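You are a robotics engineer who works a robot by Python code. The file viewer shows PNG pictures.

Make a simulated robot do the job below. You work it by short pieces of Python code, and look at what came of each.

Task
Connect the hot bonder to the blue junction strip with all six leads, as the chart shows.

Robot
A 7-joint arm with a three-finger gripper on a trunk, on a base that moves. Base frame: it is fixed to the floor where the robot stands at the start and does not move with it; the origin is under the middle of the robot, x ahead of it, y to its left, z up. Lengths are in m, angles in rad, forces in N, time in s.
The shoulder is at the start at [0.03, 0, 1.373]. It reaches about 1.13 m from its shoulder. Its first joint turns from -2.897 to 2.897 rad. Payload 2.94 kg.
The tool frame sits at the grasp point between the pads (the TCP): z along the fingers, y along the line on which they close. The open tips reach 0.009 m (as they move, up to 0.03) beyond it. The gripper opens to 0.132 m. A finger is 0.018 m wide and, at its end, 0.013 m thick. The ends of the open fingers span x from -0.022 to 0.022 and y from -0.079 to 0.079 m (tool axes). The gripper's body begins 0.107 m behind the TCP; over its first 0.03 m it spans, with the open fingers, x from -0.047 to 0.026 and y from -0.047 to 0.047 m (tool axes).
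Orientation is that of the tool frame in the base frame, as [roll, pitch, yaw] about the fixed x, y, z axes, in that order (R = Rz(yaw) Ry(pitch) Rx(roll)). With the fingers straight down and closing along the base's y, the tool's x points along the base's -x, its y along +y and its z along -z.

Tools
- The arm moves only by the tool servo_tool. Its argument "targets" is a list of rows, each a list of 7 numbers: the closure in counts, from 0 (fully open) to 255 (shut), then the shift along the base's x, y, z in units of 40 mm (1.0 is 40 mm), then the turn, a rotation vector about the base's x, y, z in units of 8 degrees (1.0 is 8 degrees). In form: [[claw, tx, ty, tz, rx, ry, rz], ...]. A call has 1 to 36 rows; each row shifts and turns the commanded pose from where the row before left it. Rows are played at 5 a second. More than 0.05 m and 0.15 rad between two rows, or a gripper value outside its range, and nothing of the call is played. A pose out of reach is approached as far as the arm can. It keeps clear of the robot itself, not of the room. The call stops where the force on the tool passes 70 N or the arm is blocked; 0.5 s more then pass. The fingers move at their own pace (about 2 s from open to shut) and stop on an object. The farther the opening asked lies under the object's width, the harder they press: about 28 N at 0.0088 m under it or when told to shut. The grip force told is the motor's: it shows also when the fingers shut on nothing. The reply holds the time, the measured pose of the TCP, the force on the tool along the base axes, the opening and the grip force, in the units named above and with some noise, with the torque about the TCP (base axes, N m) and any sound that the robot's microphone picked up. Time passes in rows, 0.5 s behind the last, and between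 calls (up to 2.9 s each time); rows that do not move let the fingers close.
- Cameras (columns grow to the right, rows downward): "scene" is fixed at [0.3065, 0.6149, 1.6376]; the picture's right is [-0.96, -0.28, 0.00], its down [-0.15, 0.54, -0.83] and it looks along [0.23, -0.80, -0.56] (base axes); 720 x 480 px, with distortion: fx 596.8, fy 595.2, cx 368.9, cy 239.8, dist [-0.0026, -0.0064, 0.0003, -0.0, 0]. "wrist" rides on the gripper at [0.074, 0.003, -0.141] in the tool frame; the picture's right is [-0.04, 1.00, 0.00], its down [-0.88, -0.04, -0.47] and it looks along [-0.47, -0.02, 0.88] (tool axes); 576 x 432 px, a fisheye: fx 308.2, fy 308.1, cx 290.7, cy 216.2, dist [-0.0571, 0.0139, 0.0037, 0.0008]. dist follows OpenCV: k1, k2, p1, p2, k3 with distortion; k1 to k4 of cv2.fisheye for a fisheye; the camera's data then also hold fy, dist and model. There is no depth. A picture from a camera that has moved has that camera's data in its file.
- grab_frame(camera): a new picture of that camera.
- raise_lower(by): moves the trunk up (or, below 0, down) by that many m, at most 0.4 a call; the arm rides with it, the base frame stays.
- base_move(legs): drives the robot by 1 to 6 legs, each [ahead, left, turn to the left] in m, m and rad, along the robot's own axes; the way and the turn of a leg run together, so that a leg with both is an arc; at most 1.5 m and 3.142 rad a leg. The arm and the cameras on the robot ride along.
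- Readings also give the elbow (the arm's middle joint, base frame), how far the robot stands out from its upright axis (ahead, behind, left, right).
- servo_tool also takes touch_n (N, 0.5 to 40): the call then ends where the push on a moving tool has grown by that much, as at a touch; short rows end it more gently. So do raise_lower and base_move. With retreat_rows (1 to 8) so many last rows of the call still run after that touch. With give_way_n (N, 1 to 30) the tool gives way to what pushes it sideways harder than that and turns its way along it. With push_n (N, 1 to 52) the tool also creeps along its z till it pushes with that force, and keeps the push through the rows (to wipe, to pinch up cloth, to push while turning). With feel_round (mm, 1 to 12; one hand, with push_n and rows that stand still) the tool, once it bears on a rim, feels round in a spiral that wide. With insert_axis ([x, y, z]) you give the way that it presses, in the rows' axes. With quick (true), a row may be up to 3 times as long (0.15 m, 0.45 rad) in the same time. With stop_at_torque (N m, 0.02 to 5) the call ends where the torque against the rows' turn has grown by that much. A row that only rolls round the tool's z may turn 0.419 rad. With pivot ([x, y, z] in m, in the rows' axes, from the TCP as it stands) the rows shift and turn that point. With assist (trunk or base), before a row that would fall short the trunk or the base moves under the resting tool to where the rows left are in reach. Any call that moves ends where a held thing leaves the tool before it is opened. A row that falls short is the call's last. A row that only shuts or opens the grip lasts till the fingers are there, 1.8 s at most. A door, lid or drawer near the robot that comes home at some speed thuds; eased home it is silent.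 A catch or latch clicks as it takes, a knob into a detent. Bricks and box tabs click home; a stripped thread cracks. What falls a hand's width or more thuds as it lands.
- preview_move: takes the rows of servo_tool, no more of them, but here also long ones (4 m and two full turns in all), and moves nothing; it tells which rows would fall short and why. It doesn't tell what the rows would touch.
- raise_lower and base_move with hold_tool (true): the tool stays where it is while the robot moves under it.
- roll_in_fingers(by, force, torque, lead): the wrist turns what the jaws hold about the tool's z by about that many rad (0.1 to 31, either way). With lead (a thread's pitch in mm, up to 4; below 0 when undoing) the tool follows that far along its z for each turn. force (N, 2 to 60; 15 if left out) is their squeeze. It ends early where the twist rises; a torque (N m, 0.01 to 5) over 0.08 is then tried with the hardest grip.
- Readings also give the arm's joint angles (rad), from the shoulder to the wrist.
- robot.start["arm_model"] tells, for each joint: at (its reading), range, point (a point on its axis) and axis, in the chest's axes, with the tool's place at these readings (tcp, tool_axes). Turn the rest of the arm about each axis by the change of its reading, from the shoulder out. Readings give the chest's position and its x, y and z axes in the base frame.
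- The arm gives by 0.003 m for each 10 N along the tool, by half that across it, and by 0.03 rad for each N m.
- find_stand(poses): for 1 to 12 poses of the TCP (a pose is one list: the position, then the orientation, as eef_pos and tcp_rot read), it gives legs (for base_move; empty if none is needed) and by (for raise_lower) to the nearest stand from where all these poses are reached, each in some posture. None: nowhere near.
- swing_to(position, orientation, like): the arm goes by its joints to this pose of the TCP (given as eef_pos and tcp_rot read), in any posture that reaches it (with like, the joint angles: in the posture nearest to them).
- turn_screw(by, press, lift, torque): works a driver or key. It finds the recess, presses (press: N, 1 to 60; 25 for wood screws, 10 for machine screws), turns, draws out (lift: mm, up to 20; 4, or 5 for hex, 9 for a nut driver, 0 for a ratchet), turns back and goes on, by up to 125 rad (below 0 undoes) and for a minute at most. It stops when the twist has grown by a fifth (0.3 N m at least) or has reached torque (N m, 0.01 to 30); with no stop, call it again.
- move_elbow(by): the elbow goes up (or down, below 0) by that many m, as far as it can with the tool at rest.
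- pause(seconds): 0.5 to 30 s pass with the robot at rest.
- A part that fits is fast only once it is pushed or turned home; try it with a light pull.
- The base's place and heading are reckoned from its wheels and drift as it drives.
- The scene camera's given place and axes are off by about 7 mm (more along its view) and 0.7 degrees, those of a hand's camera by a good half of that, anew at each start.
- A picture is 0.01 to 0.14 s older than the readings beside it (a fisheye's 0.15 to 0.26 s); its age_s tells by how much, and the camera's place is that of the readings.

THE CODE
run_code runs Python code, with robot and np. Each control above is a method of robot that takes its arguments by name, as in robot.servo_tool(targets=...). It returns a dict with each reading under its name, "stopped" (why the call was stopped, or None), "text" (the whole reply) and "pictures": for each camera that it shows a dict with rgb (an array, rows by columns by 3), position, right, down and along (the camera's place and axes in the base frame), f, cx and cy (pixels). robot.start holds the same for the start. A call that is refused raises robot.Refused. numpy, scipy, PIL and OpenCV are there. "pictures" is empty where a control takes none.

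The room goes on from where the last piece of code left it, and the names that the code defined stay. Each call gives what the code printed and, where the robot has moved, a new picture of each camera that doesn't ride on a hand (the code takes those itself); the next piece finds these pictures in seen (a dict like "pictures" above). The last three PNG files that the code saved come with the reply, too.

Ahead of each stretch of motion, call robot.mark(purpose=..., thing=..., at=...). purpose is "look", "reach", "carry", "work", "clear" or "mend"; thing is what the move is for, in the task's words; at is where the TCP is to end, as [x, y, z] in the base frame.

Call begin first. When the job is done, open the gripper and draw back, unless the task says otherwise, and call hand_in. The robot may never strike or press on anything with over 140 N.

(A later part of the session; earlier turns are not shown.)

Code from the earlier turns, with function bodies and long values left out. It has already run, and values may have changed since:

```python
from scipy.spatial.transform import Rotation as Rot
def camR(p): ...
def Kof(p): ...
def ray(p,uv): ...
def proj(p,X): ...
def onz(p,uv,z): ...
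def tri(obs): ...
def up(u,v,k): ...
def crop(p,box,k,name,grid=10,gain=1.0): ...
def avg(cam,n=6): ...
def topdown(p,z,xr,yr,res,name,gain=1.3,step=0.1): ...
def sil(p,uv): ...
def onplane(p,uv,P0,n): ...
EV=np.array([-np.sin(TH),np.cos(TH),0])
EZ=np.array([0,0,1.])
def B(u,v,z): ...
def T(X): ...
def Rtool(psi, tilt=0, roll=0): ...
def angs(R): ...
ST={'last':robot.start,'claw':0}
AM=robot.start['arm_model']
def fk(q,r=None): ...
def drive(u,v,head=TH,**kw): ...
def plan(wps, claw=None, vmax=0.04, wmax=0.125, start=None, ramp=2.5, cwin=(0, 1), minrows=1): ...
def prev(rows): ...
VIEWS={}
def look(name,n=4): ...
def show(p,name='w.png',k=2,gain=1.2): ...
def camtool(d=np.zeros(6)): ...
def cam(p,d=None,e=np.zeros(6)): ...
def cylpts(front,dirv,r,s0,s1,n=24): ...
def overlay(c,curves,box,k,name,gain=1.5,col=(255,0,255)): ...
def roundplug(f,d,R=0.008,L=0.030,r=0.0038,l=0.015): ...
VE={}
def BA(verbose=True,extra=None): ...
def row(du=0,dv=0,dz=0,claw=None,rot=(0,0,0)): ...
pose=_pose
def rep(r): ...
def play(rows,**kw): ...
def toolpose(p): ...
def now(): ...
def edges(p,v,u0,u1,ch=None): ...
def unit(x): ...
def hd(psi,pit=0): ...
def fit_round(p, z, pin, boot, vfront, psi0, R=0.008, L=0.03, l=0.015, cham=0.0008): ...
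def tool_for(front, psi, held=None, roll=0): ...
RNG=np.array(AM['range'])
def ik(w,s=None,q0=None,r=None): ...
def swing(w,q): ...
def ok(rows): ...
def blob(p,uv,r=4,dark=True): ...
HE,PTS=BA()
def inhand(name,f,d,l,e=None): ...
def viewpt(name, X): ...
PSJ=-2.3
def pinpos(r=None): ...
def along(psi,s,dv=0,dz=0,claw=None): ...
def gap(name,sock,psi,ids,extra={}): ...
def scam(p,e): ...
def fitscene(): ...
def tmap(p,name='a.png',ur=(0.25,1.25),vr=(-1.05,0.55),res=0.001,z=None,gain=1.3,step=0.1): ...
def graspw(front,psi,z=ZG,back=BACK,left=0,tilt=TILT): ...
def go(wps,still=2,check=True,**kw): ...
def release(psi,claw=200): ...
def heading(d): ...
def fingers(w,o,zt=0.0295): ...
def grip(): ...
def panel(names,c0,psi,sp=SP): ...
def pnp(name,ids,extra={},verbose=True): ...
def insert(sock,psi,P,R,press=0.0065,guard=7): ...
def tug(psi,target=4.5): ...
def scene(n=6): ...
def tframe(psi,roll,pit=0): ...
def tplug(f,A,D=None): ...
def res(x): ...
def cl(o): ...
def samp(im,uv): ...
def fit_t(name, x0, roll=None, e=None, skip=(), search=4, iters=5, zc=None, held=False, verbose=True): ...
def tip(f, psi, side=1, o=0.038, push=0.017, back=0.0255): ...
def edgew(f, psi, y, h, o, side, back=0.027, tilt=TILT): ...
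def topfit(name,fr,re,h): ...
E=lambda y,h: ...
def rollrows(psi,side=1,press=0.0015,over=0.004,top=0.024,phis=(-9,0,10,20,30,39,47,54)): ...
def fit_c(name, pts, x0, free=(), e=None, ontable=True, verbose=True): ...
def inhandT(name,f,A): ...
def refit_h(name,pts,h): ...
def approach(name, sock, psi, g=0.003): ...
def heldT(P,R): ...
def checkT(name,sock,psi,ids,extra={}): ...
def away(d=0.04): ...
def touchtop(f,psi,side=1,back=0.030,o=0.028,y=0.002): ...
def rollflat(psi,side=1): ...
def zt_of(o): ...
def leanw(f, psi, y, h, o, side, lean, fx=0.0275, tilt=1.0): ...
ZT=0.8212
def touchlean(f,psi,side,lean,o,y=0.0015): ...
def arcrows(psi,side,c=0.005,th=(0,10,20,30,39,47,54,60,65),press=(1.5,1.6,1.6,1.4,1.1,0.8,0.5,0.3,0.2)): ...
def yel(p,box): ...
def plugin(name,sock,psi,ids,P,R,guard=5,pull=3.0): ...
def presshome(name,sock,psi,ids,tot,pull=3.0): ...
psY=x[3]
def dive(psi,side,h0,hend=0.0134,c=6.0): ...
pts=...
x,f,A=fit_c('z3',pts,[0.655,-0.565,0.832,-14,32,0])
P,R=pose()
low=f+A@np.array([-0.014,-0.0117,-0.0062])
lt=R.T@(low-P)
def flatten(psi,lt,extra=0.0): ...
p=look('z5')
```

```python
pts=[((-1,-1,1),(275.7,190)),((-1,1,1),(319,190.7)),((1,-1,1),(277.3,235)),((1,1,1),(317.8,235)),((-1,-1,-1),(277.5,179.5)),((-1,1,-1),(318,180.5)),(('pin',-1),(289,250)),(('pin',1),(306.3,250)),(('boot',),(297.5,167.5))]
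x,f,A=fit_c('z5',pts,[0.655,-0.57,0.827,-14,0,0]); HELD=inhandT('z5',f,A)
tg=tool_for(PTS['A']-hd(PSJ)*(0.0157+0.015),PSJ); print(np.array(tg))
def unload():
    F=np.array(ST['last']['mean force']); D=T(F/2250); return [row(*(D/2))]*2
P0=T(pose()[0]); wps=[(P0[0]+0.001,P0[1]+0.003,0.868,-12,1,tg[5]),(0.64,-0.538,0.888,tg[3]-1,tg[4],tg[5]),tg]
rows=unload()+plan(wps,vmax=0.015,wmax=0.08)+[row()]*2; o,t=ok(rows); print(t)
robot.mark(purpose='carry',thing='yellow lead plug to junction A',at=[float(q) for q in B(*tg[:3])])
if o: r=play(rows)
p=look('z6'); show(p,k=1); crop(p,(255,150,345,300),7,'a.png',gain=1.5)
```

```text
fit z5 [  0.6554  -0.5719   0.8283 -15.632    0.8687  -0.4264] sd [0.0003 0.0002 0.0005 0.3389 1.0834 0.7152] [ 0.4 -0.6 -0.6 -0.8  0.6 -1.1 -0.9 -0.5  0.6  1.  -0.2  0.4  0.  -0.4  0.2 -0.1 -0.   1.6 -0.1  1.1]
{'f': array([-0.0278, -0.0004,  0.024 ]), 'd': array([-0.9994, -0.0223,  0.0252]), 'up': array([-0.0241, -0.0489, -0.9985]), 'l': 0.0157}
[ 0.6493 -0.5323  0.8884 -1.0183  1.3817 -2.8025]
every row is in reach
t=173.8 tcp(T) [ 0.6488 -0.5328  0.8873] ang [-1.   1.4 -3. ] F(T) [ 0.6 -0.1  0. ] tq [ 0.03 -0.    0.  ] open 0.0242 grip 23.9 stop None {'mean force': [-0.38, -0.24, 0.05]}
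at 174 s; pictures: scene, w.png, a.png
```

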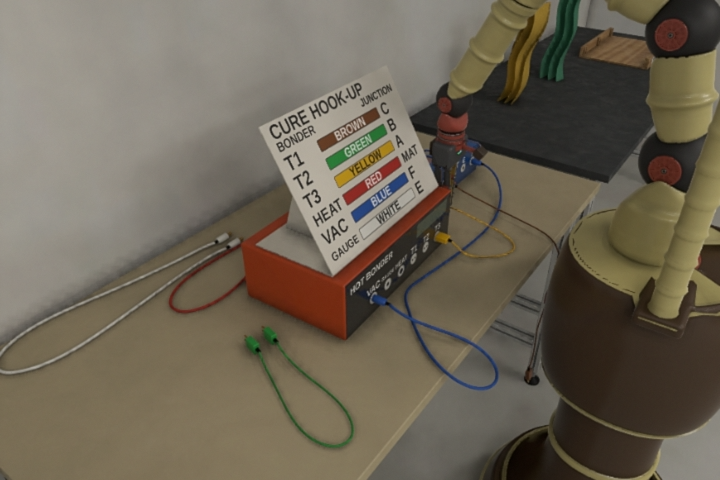

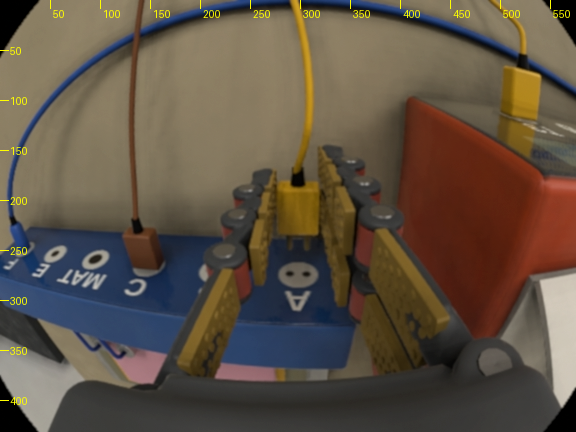

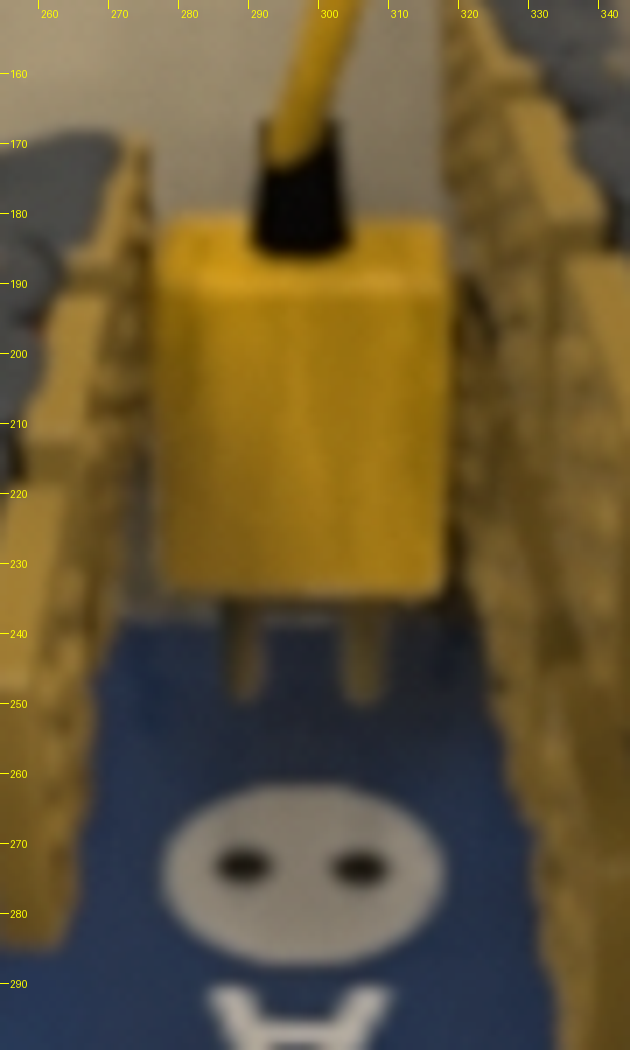

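```python
HELD['f']=HELD['f']+np.array([-0.0002,0,0.0004])
P,R=pnp('z6',['A_L','A_R','MAT','E'])
r=approach('z6','A',PSJ)
look('z7'); P,R=checkT('z7','A',PSJ,['MAT','E'],{'A_L':blob(VIEWS['z7'],proj(cam(VIEWS['z7'],HE,VE['z6']),PTS['A_L'])+[0,.5],3),'A_R':blob(VIEWS['z7'],proj(cam(VIEWS['z7'],HE,VE['z6']),PTS['A_R'])+[0,.5],3)})
```

```text
pnp z6 dP [-1.8  0.6 -1.6] dR [-0.01  0.07  0.07] {'A_L': [0.0, -0.1], 'A_R': [0.0, -0.0], 'MAT': [-0.1, -0.0], 'E': [0.1, 0.1]}
t=175.1 tcp(T) [ 0.6609 -0.5347  0.8915] ang [-1.   1.4 -3. ] F(T) [ 0.2 -0.4  0.7] tq [-0.01  0.02 -0.01] open 0.0242 grip 24.4 stop None {'mean force': [-0.25, 0.05, -0.11]}
  q [0.18, 0.251, 0.656, 1.696, -0.098, 0.501, -0.089]
pnp z7 dP [-1.4  0.4 -1.9] dR [0.05 0.06 0.11] {'A_L': [0.1, -0.3], 'A_R': [-0.1, -0.3], 'MAT': [-0.0, -0.1], 'E': [0.1, 0.1]}
front face: along -20.2, left -1.6, up 0.8 mm dir [-2.2 -0. ]
roll -0.1
at 175 s; pictures: scene, a.png
```

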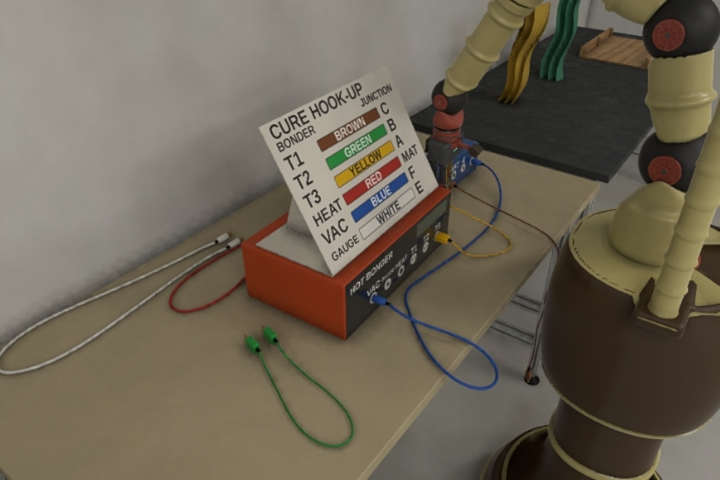

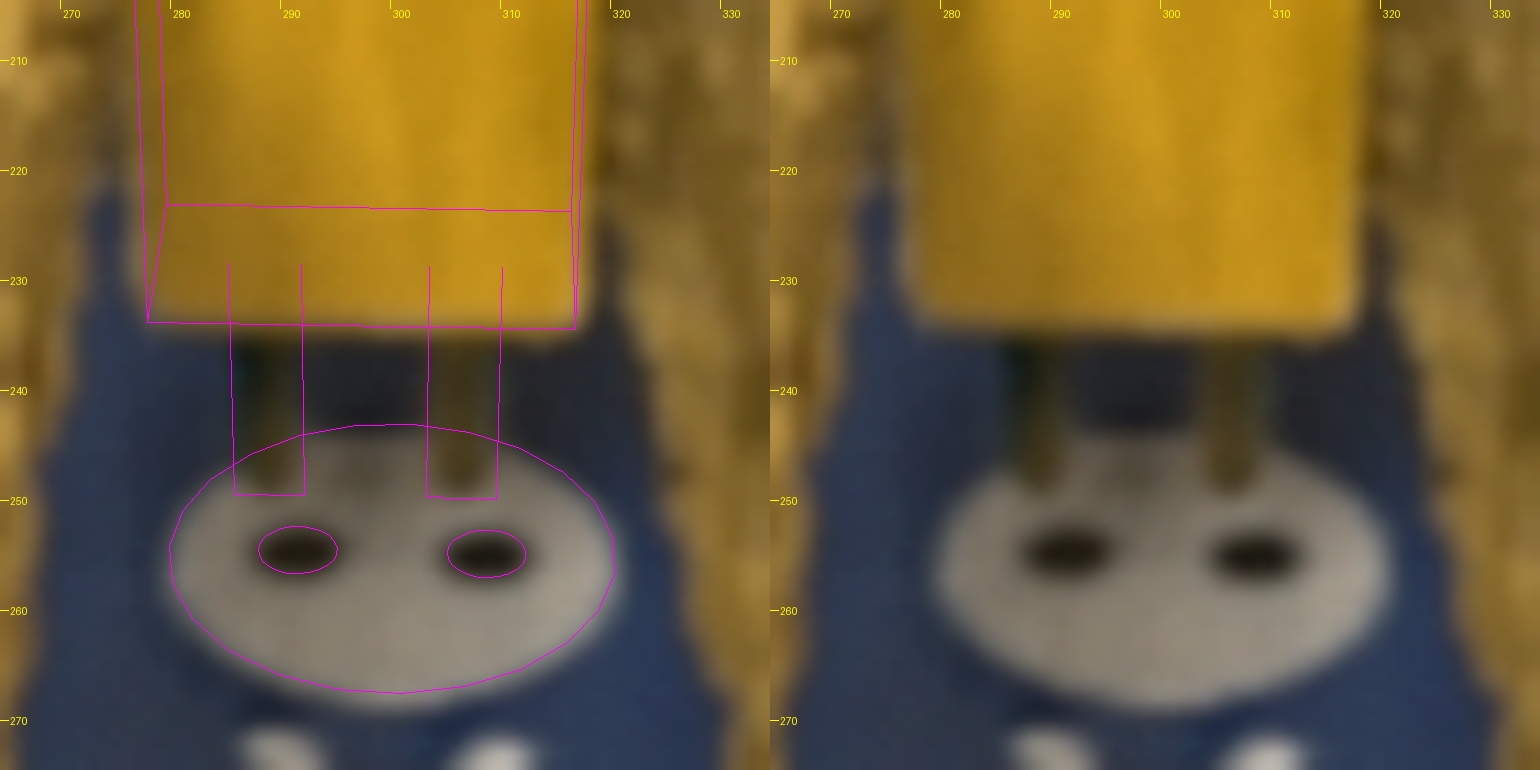

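```python
okk,p=plugin('z8','A',PSJ,['MAT','E'],P,R,guard=8,pull=3.5)
```

```text
t=176.9 tcp(T) [ 0.6691 -0.5332  0.8897] ang [-1.1  0.7 -3.1] F(T) [-0.5 -0.9 -2.5] tq [0.03 0.13 0.  ] open 0.0242 grip 24.4 stop stopped in row 6: the force on the tool changed by as much as was asked; the commanded pose now lies on the row's line, as far along as the tool got {}
snap False
pnp z8a dP [-1.1  0.3 -1.2] dR [ 0.1   0.03 -0.05] {'MAT': [0.0, -0.1], 'E': [0.0, 0.1]}
front face: along -12.0, left -0.0, up -0.7 mm dir [-2.5 -0.7]
at 177 s; pictures: scene, a.png
```

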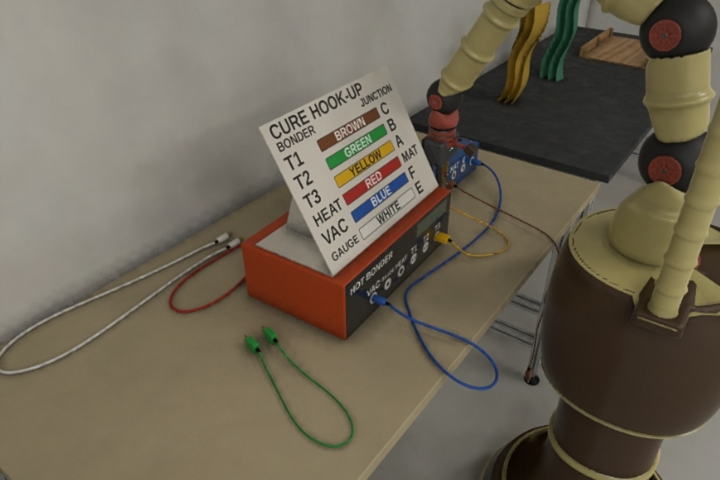

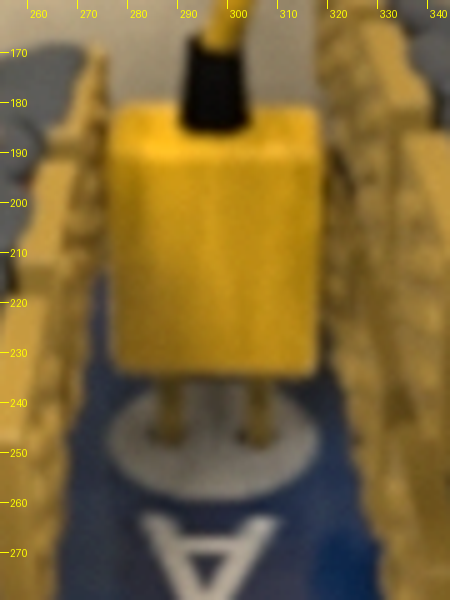

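```python
r=play([along(PSJ,0,0,-0.0013),along(PSJ,0.0015),along(PSJ,0.002),along(PSJ,0.002),along(PSJ,0.0015)],touch_n=9)
p=look('z9',2); P,R=gap('z9','A',PSJ,['MAT','E']); crop(p,(255,160,345,280),6,'a.png',gain=1.8)
```

```text
t=178.4 tcp(T) [ 0.674  -0.5329  0.8894] ang [-1.2  0.9 -2.9] F(T) [-2.7 -1.3 -0.1] tq [-0.08  0.1  -0.04] open 0.0242 grip 24.3 stop None {}
pnp z9 dP [-1.3  0.2 -1.4] dR [ 0.13  0.04 -0.05] {'MAT': [-0.1, -0.2], 'E': [0.1, 0.1]}
front face: along -7.4, left 0.4, up -1.1 mm dir [-2.6 -0.5]
at 178 s; pictures: scene, a.png
```

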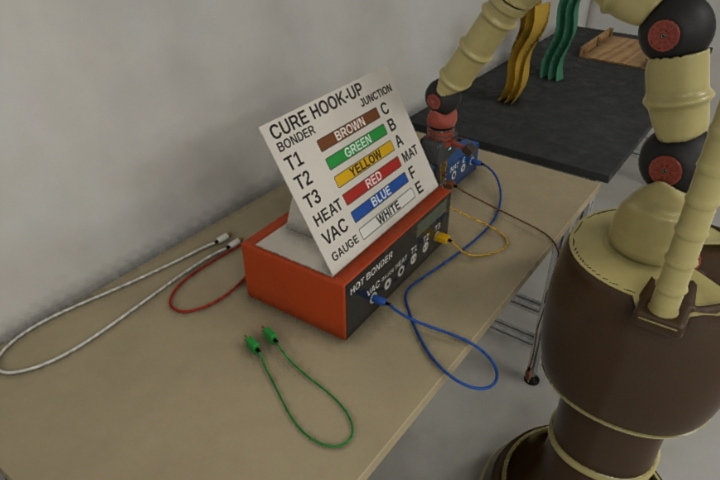

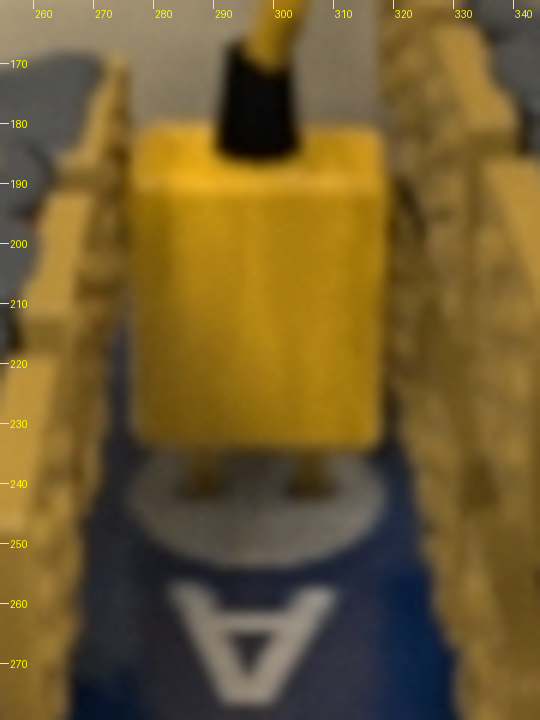

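```python
okk,p=presshome('z10','A',PSJ,['MAT','E'],0.0074+0.0055,pull=3.5); print(okk)
SC=scene(1); crop(SC,(440,150,600,410),4,'b.png',gain=1.5)
```

```text
t=179.8 tcp(T) [ 0.6824 -0.5328  0.8892] ang [-1.3  0.3 -2.8] F(T) [-12.9  -0.3   2.2] tq [-0.04  0.2   0.01] open 0.0242 grip 24.4 stop None {'mean force': [-12.34, 4.16, 2.96], 'heard': 'snap'}
pnp z10a dP [-1.2 -0.2 -1. ] dR [ 0.09  0.02 -0.01] {'MAT': [-0.1, -0.2], 'E': [0.1, 0.1]}
front face: along 1.0, left 0.5, up -1.2 mm dir [-2.6 -1.1]
t=180.9 tcp(T) [ 0.6822 -0.5328  0.889 ] ang [-1.2  1.  -2.8] F(T) [ 1.4  1.1 -4.9] tq [-0.    0.07  0.03] open 0.0242 grip 24.2 stop None {'mean force': [1.18, 0.37, -3.93]}
pull 1.4002267278882514
pnp z10b dP [-1.3 -0.1 -1. ] dR [ 0.08  0.03 -0.03] {'MAT': [-0.1, -0.2], 'E': [0.1, 0.1]}
front face: along 1.0, left 0.6, up -1.1 mm dir [-2.5 -0.4]
True
at 181 s; pictures: scene, a.png, b.png
```

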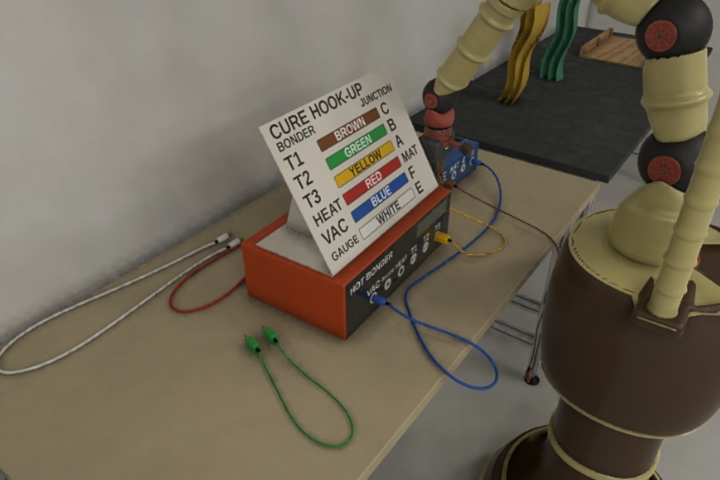

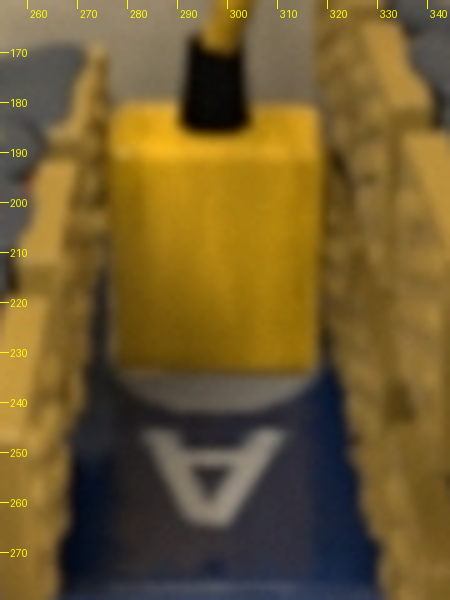

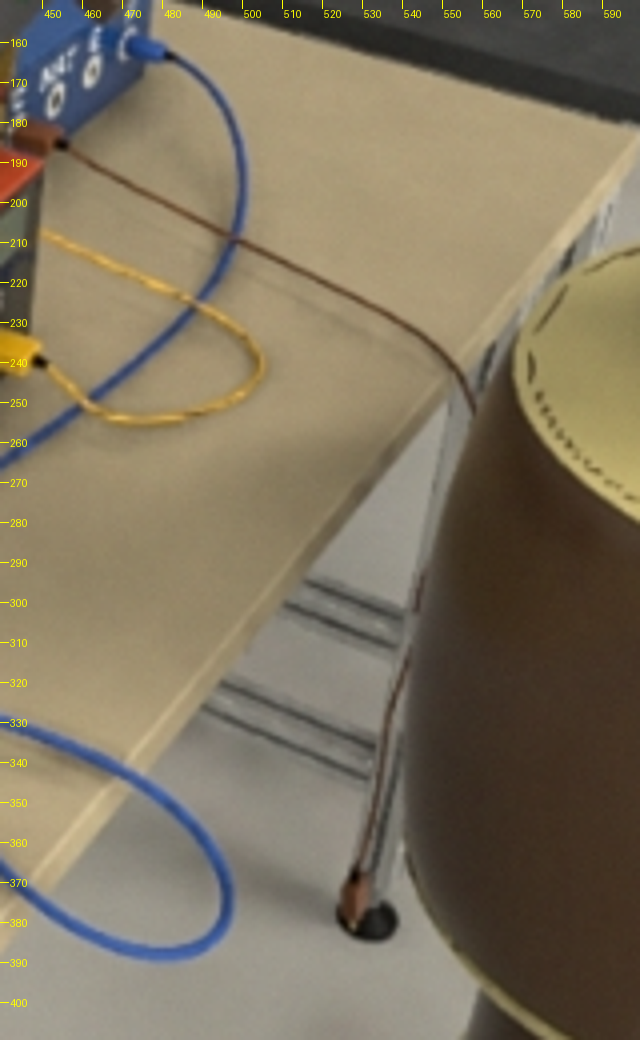

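```python
for uv in [(549,238),(558,252),(541,315),(536.5,329),(533,348),(528.5,368),(527.5,381)]:
    print(uv,[T(onplane(SC,uv,B(0,v,0),EV)) for v in(-0.60,-0.63)])
for uv in [(500,300),(551,243),(590,196)]: print('edge',T(onz(SC,uv,ZT)))
wps=[away(0.04),(0.60,-0.58,0.97,5,3,0),(0.45,-0.73,0.96,35,15,0),(0.315,-0.77,0.88,52,35,0),(0.295,-0.715,0.73,55,50,0)]
rows=plan(wps,claw=cl(0.04)); print(len(rows),ok(rows))
for w in wps[2:]+[(0.34,-0.635,0.68,55,50,0)]:
    q,e=ik(w,None,[1.0,0.5,0.7,1.7,0.5,0.6,-1.5]); print(w,q,e,T(fk(q)[0][[3,5]]).tolist())
```

```text
(549, 238) [array([ 0.3895, -0.6   ,  0.8226]), array([ 0.396 , -0.63  ,  0.8035])]
(558, 252) [array([ 0.361 , -0.6   ,  0.7912]), array([ 0.3669, -0.63  ,  0.7714])]
(541, 315) [array([ 0.3683, -0.6   ,  0.5824]), array([ 0.3743, -0.63  ,  0.5577])]
(536.5, 329) [array([ 0.3719, -0.6   ,  0.5304]), array([ 0.378 , -0.63  ,  0.5044])]
(533, 348) [array([ 0.3701, -0.6   ,  0.4602]), array([ 0.3762, -0.63  ,  0.4326])]
(528.5, 368) [array([ 0.3704, -0.6   ,  0.3814]), array([ 0.3764, -0.63  ,  0.352 ])]
(527.5, 381) [array([ 0.3652, -0.6   ,  0.3311]), array([ 0.3712, -0.63  ,  0.3004])]
edge [ 0.3999 -0.3101  0.8212]
edge [ 0.3786 -0.5832  0.8212]
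edge [ 0.3629 -0.8708  0.8212]
20 (True, 'every row is in reach')
(0.45, -0.73, 0.96, 35, 15, 0) [ 0.9745  0.0048  0.6417  1.9472  0.4826  0.6089 -2.0048] 4.79360911188339e-06 [[0.2573982337047513, -0.5599271913427438, 1.5500930448940455], [0.3931855127701521, -0.7697895133078427, 1.218870666531079]]
(0.315, -0.77, 0.88, 52, 35, 0) [ 1.4333  0.2989  0.7385  1.7145  0.542   0.9267 -2.8029] 7.67915999345699e-06 [[0.1985457504936546, -0.6964942227534482, 1.4653483727684304], [0.22033306797431407, -0.8911291094433023, 1.0995173215437921]]
(0.295, -0.715, 0.73, 55, 50, 0) [ 1.5206  0.5627  1.1181  1.2526  0.5689  1.0494 -3.002 ] 1.9781073319883774e-05 [[0.1752229826168444, -0.7563037071857152, 1.2973248011210066], [0.17721020814775354, -0.8831638817035461, 0.9022430880939619]]
(0.34, -0.635, 0.68, 55, 50, 0) [ 1.3957  0.3991  1.5877  0.9793  0.6915  1.009  -3.002 ] 2.6719664137386483e-05 [[0.2066999303376361, -0.690682090025329, 1.2513586033416066], [0.22221025773370523, -0.8031639319563337, 0.8522431030527455]]
at 181 s; pictures: scene
```

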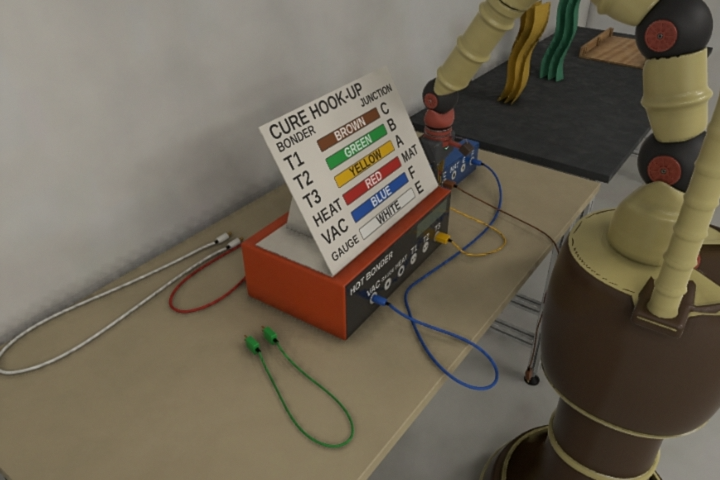

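```python
SC=scene(6); show(SC,'s.png',2,1.3); tmap(SC,'a.png')
```

```text
at 181 s; pictures: s.png, a.png
```

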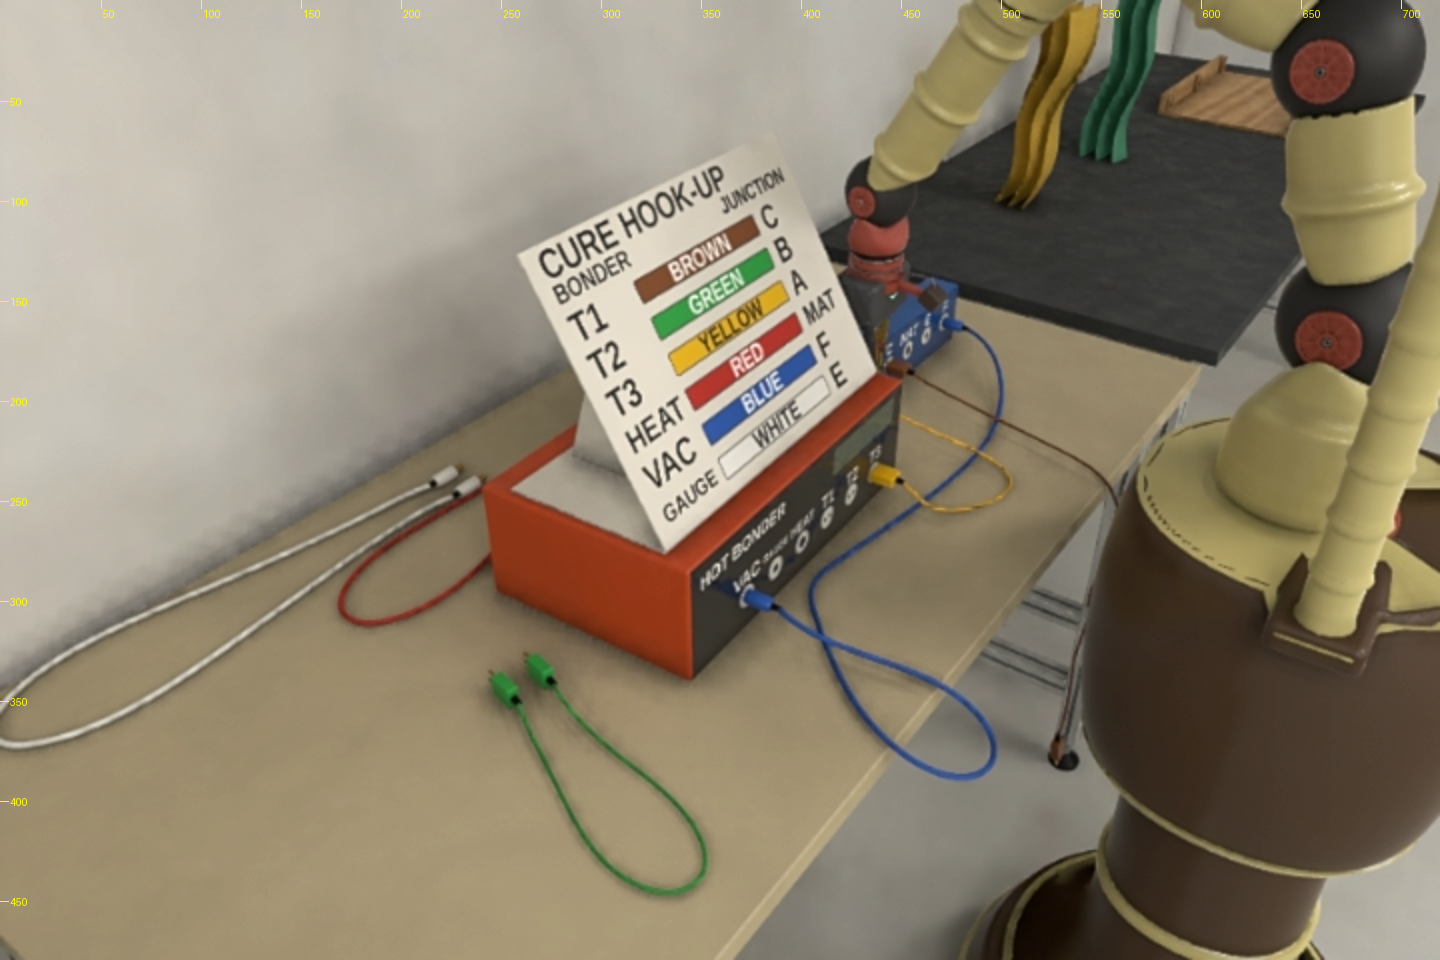

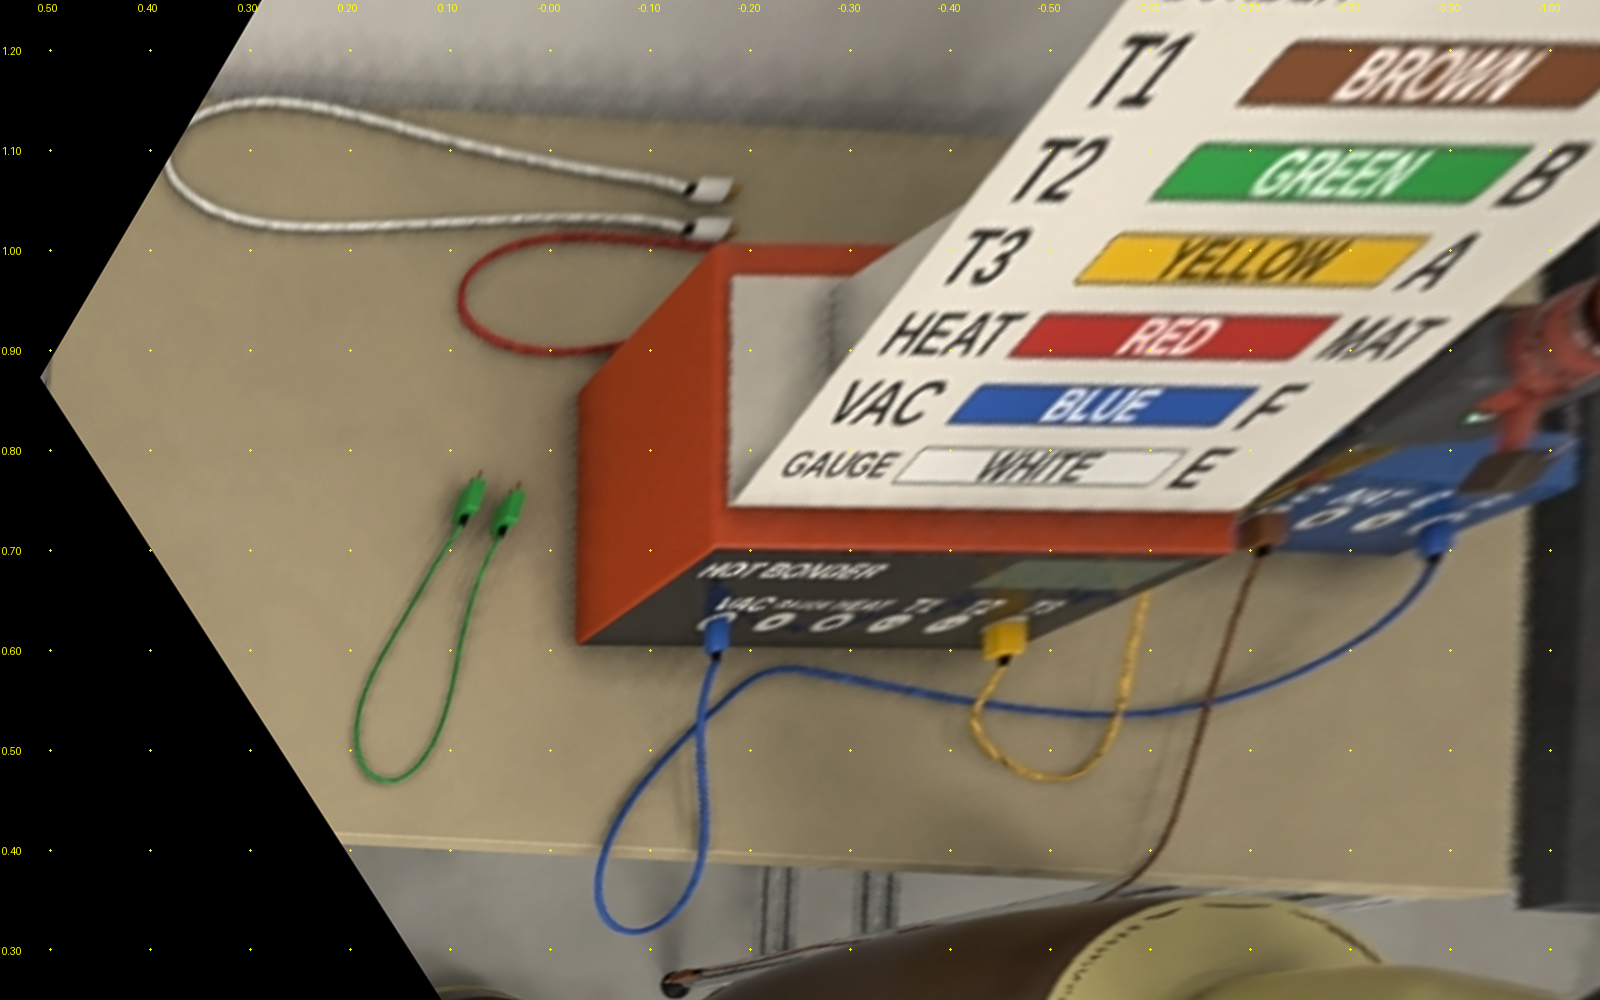

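```python
release(PSJ,cl(0.036))
robot.mark(purpose='mend',thing='hanging brown lead',at=[float(x) for x in B(0.35,-0.62,0.67)])
r=go([away(0.04),(0.60,-0.58,0.97,5,3,0),(0.45,-0.73,0.96,32,15,0),(0.315,-0.77,0.88,46,35,0),(0.295,-0.705,0.73,48,50,0)],claw=cl(0.04))
if r:
    p=look('h1',3); show(p,'w.png',2,1.4); SC=scene(3); crop(SC,(480,180,620,420),4,'s.png',gain=1.5)
```

```text
t=181.8 tcp(T) [ 0.6829 -0.5334  0.8882] ang [-1.1  1.3 -2.9] F(T) [-0.5  0.6 -0.6] tq [-0.01  0.03 -0.01] open 0.0362 grip 0.0 stop None {'mean force': [0.02, -0.26, -0.09]}
t=187.1 tcp(T) [ 0.2941 -0.7049  0.7313] ang [48.1 50.  -0. ] F(T) [ 0.  -0.7 -0.9] tq [-0.01  0.02 -0.02] open 0.0396 grip 0.1 stop None {'mean force': [0.12, -0.19, -0.23]}
  q [1.552, 0.511, 1.148, 1.332, 0.665, 0.986, -3.023]
at 187 s; pictures: scene, w.png, s.png
```

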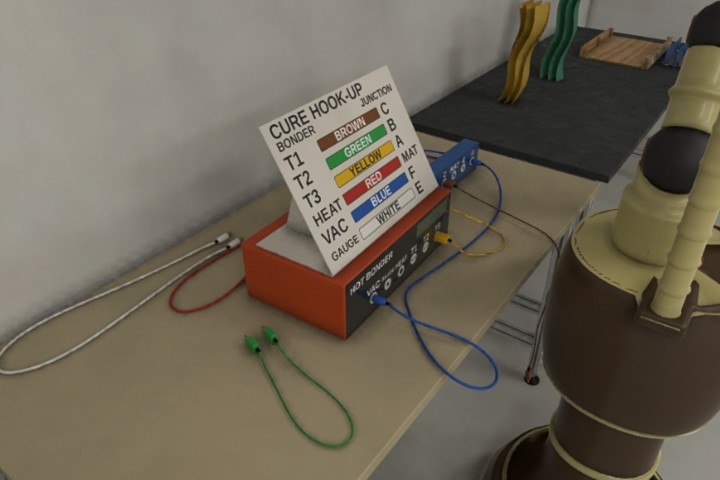

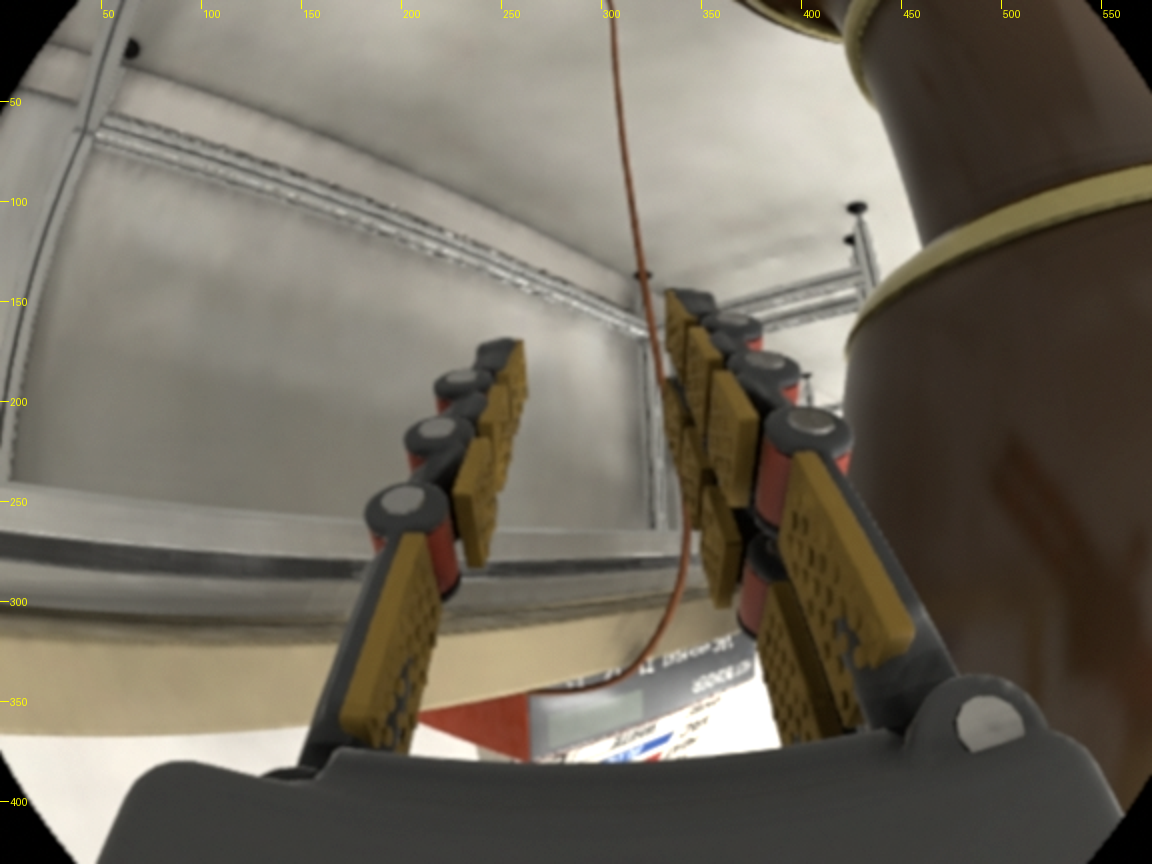

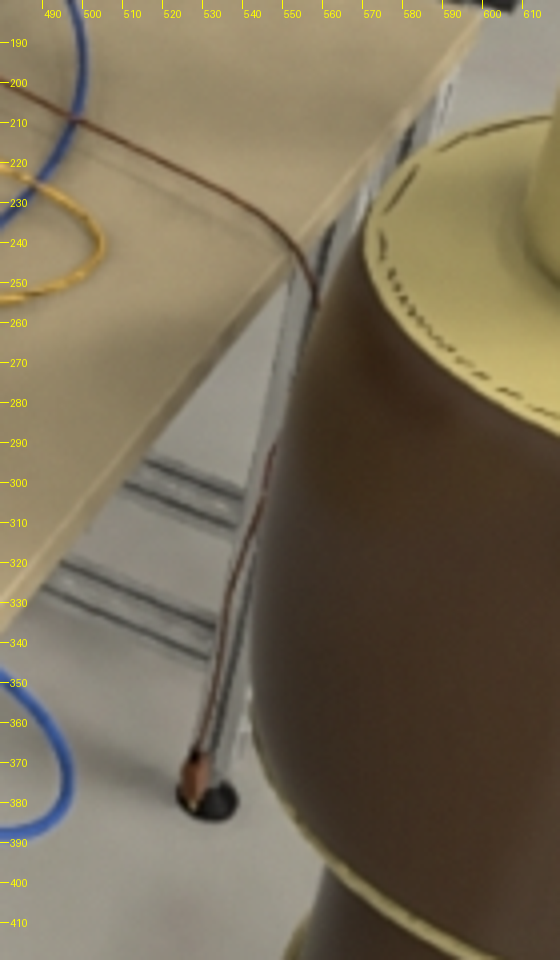

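```python
c=cam(VIEWS['h1'])
wp=np.array([(305,0),(308.5,50),(314.5,100),(323,150),(331,190),(343.5,258),(340.5,290),(332,312),(322,328),(308,340),(290,345)],float)
sp=np.array([(538,230),(546,235.5),(552.5,241.5),(556.5,248),(558,255),(554,272),(548,290),(545.5,303),(541.5,315),(537,328),(534.5,345),(531.5,360),(529.5,367)],float)
from scipy.interpolate import interp1d
def dens(P,n=400):
    s=np.r_[0,np.cumsum(np.linalg.norm(np.diff(P,axis=0),axis=1))]; return interp1d(s,P,axis=0)(np.linspace(0,s[-1],n))
def curve_tri(c,wp,SC,sp,rng=(0.1,0.7)):
    D=dens(sp); out=[]
    for uv in wp:
        d=ray(c,uv); ts=np.linspace(*rng,1200); X=c['position']+ts[:,None]*d; U=proj(SC,X)
        dist=np.linalg.norm(U[:,None]-D[None],axis=2).min(1); i=dist.argmin(); out.append(X[i]); print(uv,T(X[i]),round(dist[i],2))
    return np.array(out)
CB=curve_tri(c,wp,SC,sp)
print(T(c['position']))
```

```text
[305.   0.] [ 0.3663 -0.5933  0.4035] 0.06
[308.5  50. ] [ 0.3684 -0.5929  0.5084] 0.13
[314.5 100. ] [ 0.3659 -0.5923  0.5851] 0.07
[323. 150.] [ 0.3615 -0.5897  0.6452] 0.15
[331. 190.] [ 0.3606 -0.582   0.6849] 0.13
[343.5 258. ] [ 0.3552 -0.5747  0.75  ] 0.14
[340.5 290. ] [ 0.3559 -0.5804  0.7796] 0.06
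[332. 312.] [ 0.3605 -0.5881  0.7994] 0.05
[322. 328.] [ 0.3709 -0.5899  0.8149] 0.01
[308. 340.] [ 0.388  -0.5901  0.8284] 0.07
[290. 345.] [ 0.4083 -0.594   0.8355] 0.11
[ 0.1967 -0.8142  0.7662]
at 187 s; pictures: none, as the robot has not moved
```

```python
SC=scene(16); crop(SC,(510,355,550,395),24,'s.png',gain=2.0,grid=5)
for uv in [(529.5,367),(528.3,380)]:
    X=onplane(SC,uv,B(0.366,-0.593,0.4),B(0,1,0)); print(T(X))
print(T(SC['position'])); print(robot.start.keys()); print({k:v for k,v in ST['last'].items() if k not in('text','pictures')})
```

```text
[ 0.3668 -0.593   0.3935]
[ 0.3622 -0.593   0.3433]
[0.112  0.6744 1.6339]
dict_keys(['stopped', 'text', 'clock', 'eef_pos', 'tcp_rot', 'wrist_force', 'torque', 'opening', 'finger_force', 'joint angles', 'elbow', 'trunk travel left (down, up)', 'robot x, y, heading', 'stands out', 'chest position', 'chest axes', 'pictures', 'arm_model'])
{'stopped': None, 'clock': 187.1, 'eef_pos': [0.0712, -0.7605, 0.7313], 'tcp_rot': [-3.141, 0.873, -2.603], 'wrist_force': [-0.2, -0.7, -0.9], 'mean force': [0.12, -0.19, -0.23], 'torque': [0.0, 0.02, -0.02], 'opening': 0.0396, 'finger_force': 0.1, 'joint angles': [1.552, 0.511, 1.148, 1.332, 0.665, 0.986, -3.023], 'elbow': [-0.0731, -0.7641, 1.3087], "joints allow a turn about the tool's z of": [6.109, 0.0], 'trunk travel left (down, up)': [-0.237, 0.303], 'robot x, y, heading': [-0.0028, -0.442, -0.317], 'stands out': [0.27, 0.279, 0.27, 0.501], 'chest position': [-0.0077, -0.4452, 1.1724], 'chest axes': [[0.9509, -0.3096, -0.0008], [0.3096, 0.9509, 0.0027], [-0.0001, -0.0028, 1.0]]}
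at 187 s; pictures: s.png
```

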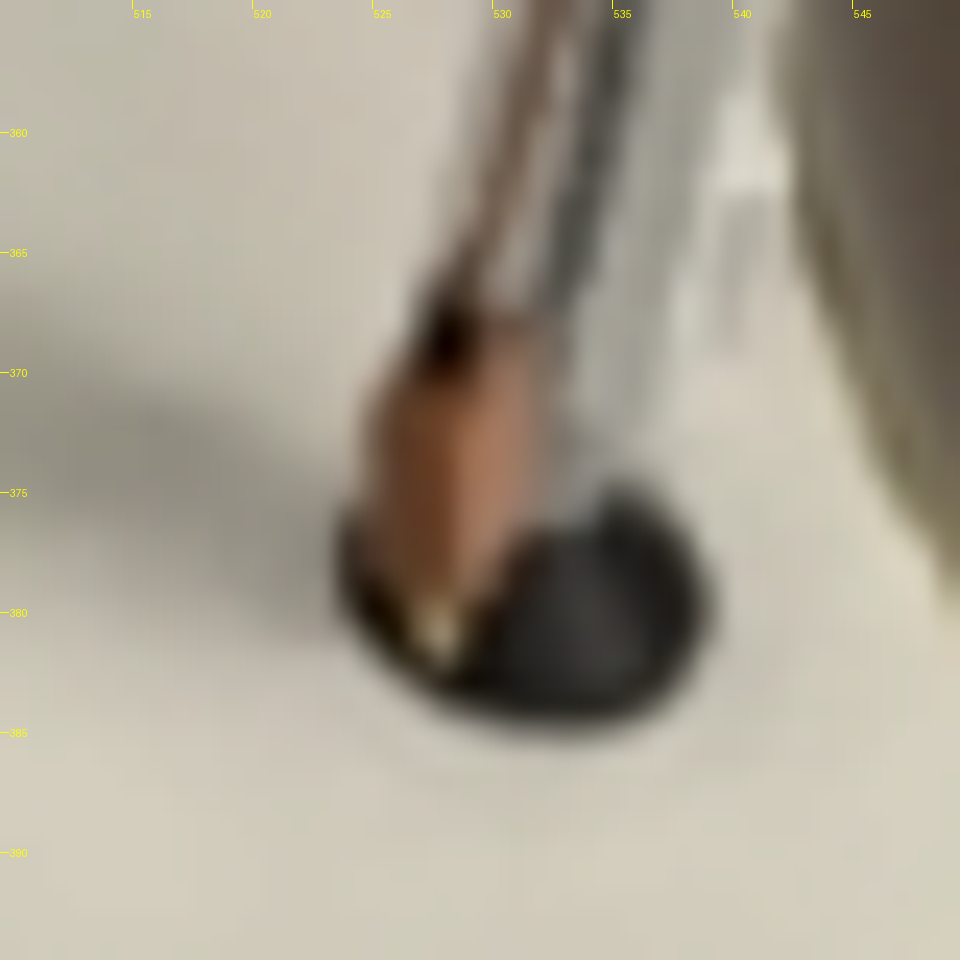

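```python
print(RNG.T); print(np.round(AM['point'],3)); print(np.round(AM['axis'],2)); print(AM['at'])
def eul(w): return [float(x) for x in B(*w[:3])]+[float(x) for x in Rot.from_matrix(Rtool(*w[3:])).as_euler('xyz')]
for hdg in(-10,5,20):
  for t in (55,70):
    w=(0.35,-0.593,0.37,hdg-180,-t,0)
    print(hdg,t,robot.find_stand(poses=[eul(w)])['text'])
```

```text
[[-2.8623 -1.4661 -0.4538  0.0349 -2.8623 -2.0071 -3.002 ]
 [ 2.8623  2.0595  1.6581  2.5656  2.8623  2.0071  3.002 ]]
[[ 0.032  0.003 -0.177]
 [ 0.032  0.003  0.001]
 [ 0.024 -0.01   0.224]
 [-0.068 -0.162  0.366]
 [-0.131 -0.265  0.298]
 [-0.231 -0.43   0.094]
 [-0.231 -0.43   0.024]]
[[-0.   -0.   -1.  ]
 [ 0.85 -0.52  0.  ]
 [ 0.85 -0.52  0.  ]
 [ 0.85 -0.52  0.  ]
 [-0.36 -0.59 -0.73]
 [ 0.85 -0.52  0.  ]
 [-0.   -0.   -1.  ]]
[2.11708, 0.0733, 0.64141, 1.67464, 0.00035, 0.75102, -2.11726]
-10 55 legs: [[0.0, 0.075, 0.0]]
by: 0.0
-10 70 legs: [[0.0, 0.15, 0.0]]
by: -0.1
5 55 legs: [[-0.075, 0.0, 0.0]]
by: 0.0
5 70 legs: [[0.0, 0.075, 0.0]]
by: -0.1
20 55 legs: [[-0.075, 0.0, 0.0]]
by: 0.0
20 70 legs: [[-0.075, 0.0, 0.0]]
by: -0.1
at 187 s; pictures: scene
```

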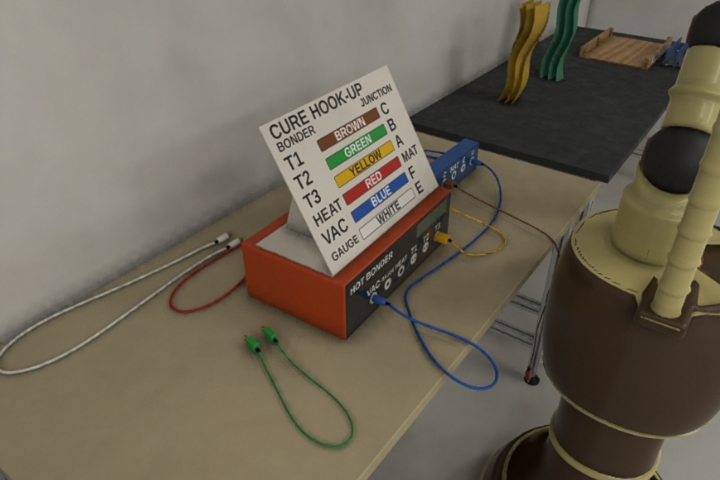

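```python
def rstand(u,v,dz=0):
    r=dict(ST['last']); x,y,h=r['robot x, y, heading']; cp=np.array(r['chest position'])+np.r_[B(u,v,0)[:2]-np.array([x,y]),dz]; r['chest position']=cp; return r
for (u,v) in [(0.129,-0.32),(0.10,-0.32),(0.10,-0.27),(0.07,-0.32)]:
  r_=rstand(u,v)
  for hdg,t in [(-14,55),(-14,60),(-14,65),(0,60),(10,60)]:
    w=(0.35,-0.593,0.382,hdg-180,-t,0)
    q,e=ik(w,q0=[1.9,1.6,0.8,0.8,1.5,1.2,0.1],r=r_); pts,_=fk(q,r_); P=T(pts[5]); 
    print((u,v),hdg,t,np.round(q,2),round(e,2),'wrist',np.round(P,3),'dist',round(np.hypot(P[0]-u,P[1]-v),3),'j4',np.round(T(pts[3]),2))
```

```text
(0.129, -0.32) -14 55 [ 1.64  1.63  1.01  0.78  1.91  1.03 -0.33] 0.0 wrist [ 0.137 -0.54   0.536] dist 0.22 j4 [ 0.13 -0.61  0.94]
(0.129, -0.32) -14 60 [ 1.7   1.71  0.96  0.74  1.82  1.1  -0.3 ] 0.0 wrist [ 0.125 -0.537  0.516] dist 0.217 j4 [ 0.12 -0.61  0.93]
(0.129, -0.32) -14 65 [ 1.75  1.79  0.91  0.69  1.73  1.16 -0.27] 0.0 wrist [ 0.114 -0.534  0.495] dist 0.215 j4 [ 0.1  -0.59  0.91]
(0.129, -0.32) 0 60 [ 1.7   1.71  0.88  0.72  1.53  1.03 -0.2 ] 0.0 wrist [ 0.118 -0.593  0.516] dist 0.273 j4 [ 0.11 -0.62  0.93]
(0.129, -0.32) 10 60 [ 1.67  1.73  0.81  0.71  1.35  1.02 -0.12] 0.0 wrist [ 0.121 -0.633  0.516] dist 0.313 j4 [ 0.12 -0.63  0.93]
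(0.1, -0.32) -14 55 [ 1.51  1.63  1.01  0.78  2.03  1.07 -0.31] 0.0 wrist [ 0.137 -0.54   0.536] dist 0.223 j4 [ 0.14 -0.62  0.94]
(0.1, -0.32) -14 60 [ 1.57  1.71  0.97  0.74  1.94  1.13 -0.29] 0.0 wrist [ 0.125 -0.537  0.516] dist 0.218 j4 [ 0.13 -0.61  0.92]
(0.1, -0.32) -14 65 [ 1.62  1.79  0.92  0.69  1.86  1.2  -0.27] 0.0 wrist [ 0.114 -0.534  0.495] dist 0.215 j4 [ 0.11 -0.6   0.91]
(0.1, -0.32) 0 60 [ 1.59  1.71  0.89  0.72  1.64  1.05 -0.2 ] 0.0 wrist [ 0.118 -0.593  0.516] dist 0.274 j4 [ 0.12 -0.62  0.93]
(0.1, -0.32) 10 60 [ 1.58  1.73  0.82  0.7   1.44  1.03 -0.12] 0.0 wrist [ 0.121 -0.633  0.516] dist 0.314 j4 [ 0.12 -0.63  0.93]
(0.1, -0.27) -14 55 [ 1.52  1.63  0.95  0.76  1.97  1.03 -0.22] 0.0 wrist [ 0.137 -0.54   0.536] dist 0.272 j4 [ 0.14 -0.58  0.95]
(0.1, -0.27) -14 60 [ 1.57  1.71  0.9   0.71  1.9   1.1  -0.2 ] 0.0 wrist [ 0.125 -0.537  0.516] dist 0.268 j4 [ 0.13 -0.57  0.93]
(0.1, -0.27) -14 65 [ 1.61  1.79  0.85  0.67  1.84  1.17 -0.17] 0.0 wrist [ 0.114 -0.534  0.495] dist 0.265 j4 [ 0.11 -0.56  0.91]
(0.1, -0.27) 0 60 [ 1.59  1.73  0.81  0.69  1.59  1.05 -0.1 ] 0.0 wrist [ 0.118 -0.593  0.516] dist 0.324 j4 [ 0.12 -0.59  0.93]
(0.1, -0.27) 10 60 [ 1.57  1.76  0.73  0.66  1.39  1.05 -0.01] 0.0 wrist [ 0.121 -0.633  0.516] dist 0.364 j4 [ 0.12 -0.59  0.93]
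(0.07, -0.32) -14 55 [ 1.38  1.63  1.    0.79  2.15  1.1  -0.29] 0.0 wrist [ 0.137 -0.54   0.536] dist 0.23 j4 [ 0.15 -0.61  0.94]
(0.07, -0.32) -14 60 [ 1.43  1.71  0.96  0.74  2.07  1.16 -0.27] 0.0 wrist [ 0.125 -0.537  0.516] dist 0.224 j4 [ 0.13 -0.61  0.92]
(0.07, -0.32) -14 65 [ 1.48  1.79  0.92  0.69  1.99  1.23 -0.25] 0.0 wrist [ 0.114 -0.534  0.495] dist 0.219 j4 [ 0.12 -0.6   0.91]
(0.07, -0.32) 0 60 [ 1.48  1.71  0.89  0.71  1.74  1.07 -0.2 ] 0.0 wrist [ 0.118 -0.593  0.516] dist 0.277 j4 [ 0.12 -0.62  0.93]
(0.07, -0.32) 10 60 [ 1.48  1.72  0.82  0.7   1.53  1.04 -0.12] 0.0 wrist [ 0.121 -0.633  0.516] dist 0.318 j4 [ 0.12 -0.63  0.93]
at 187 s; pictures: none, as the robot has not moved
```

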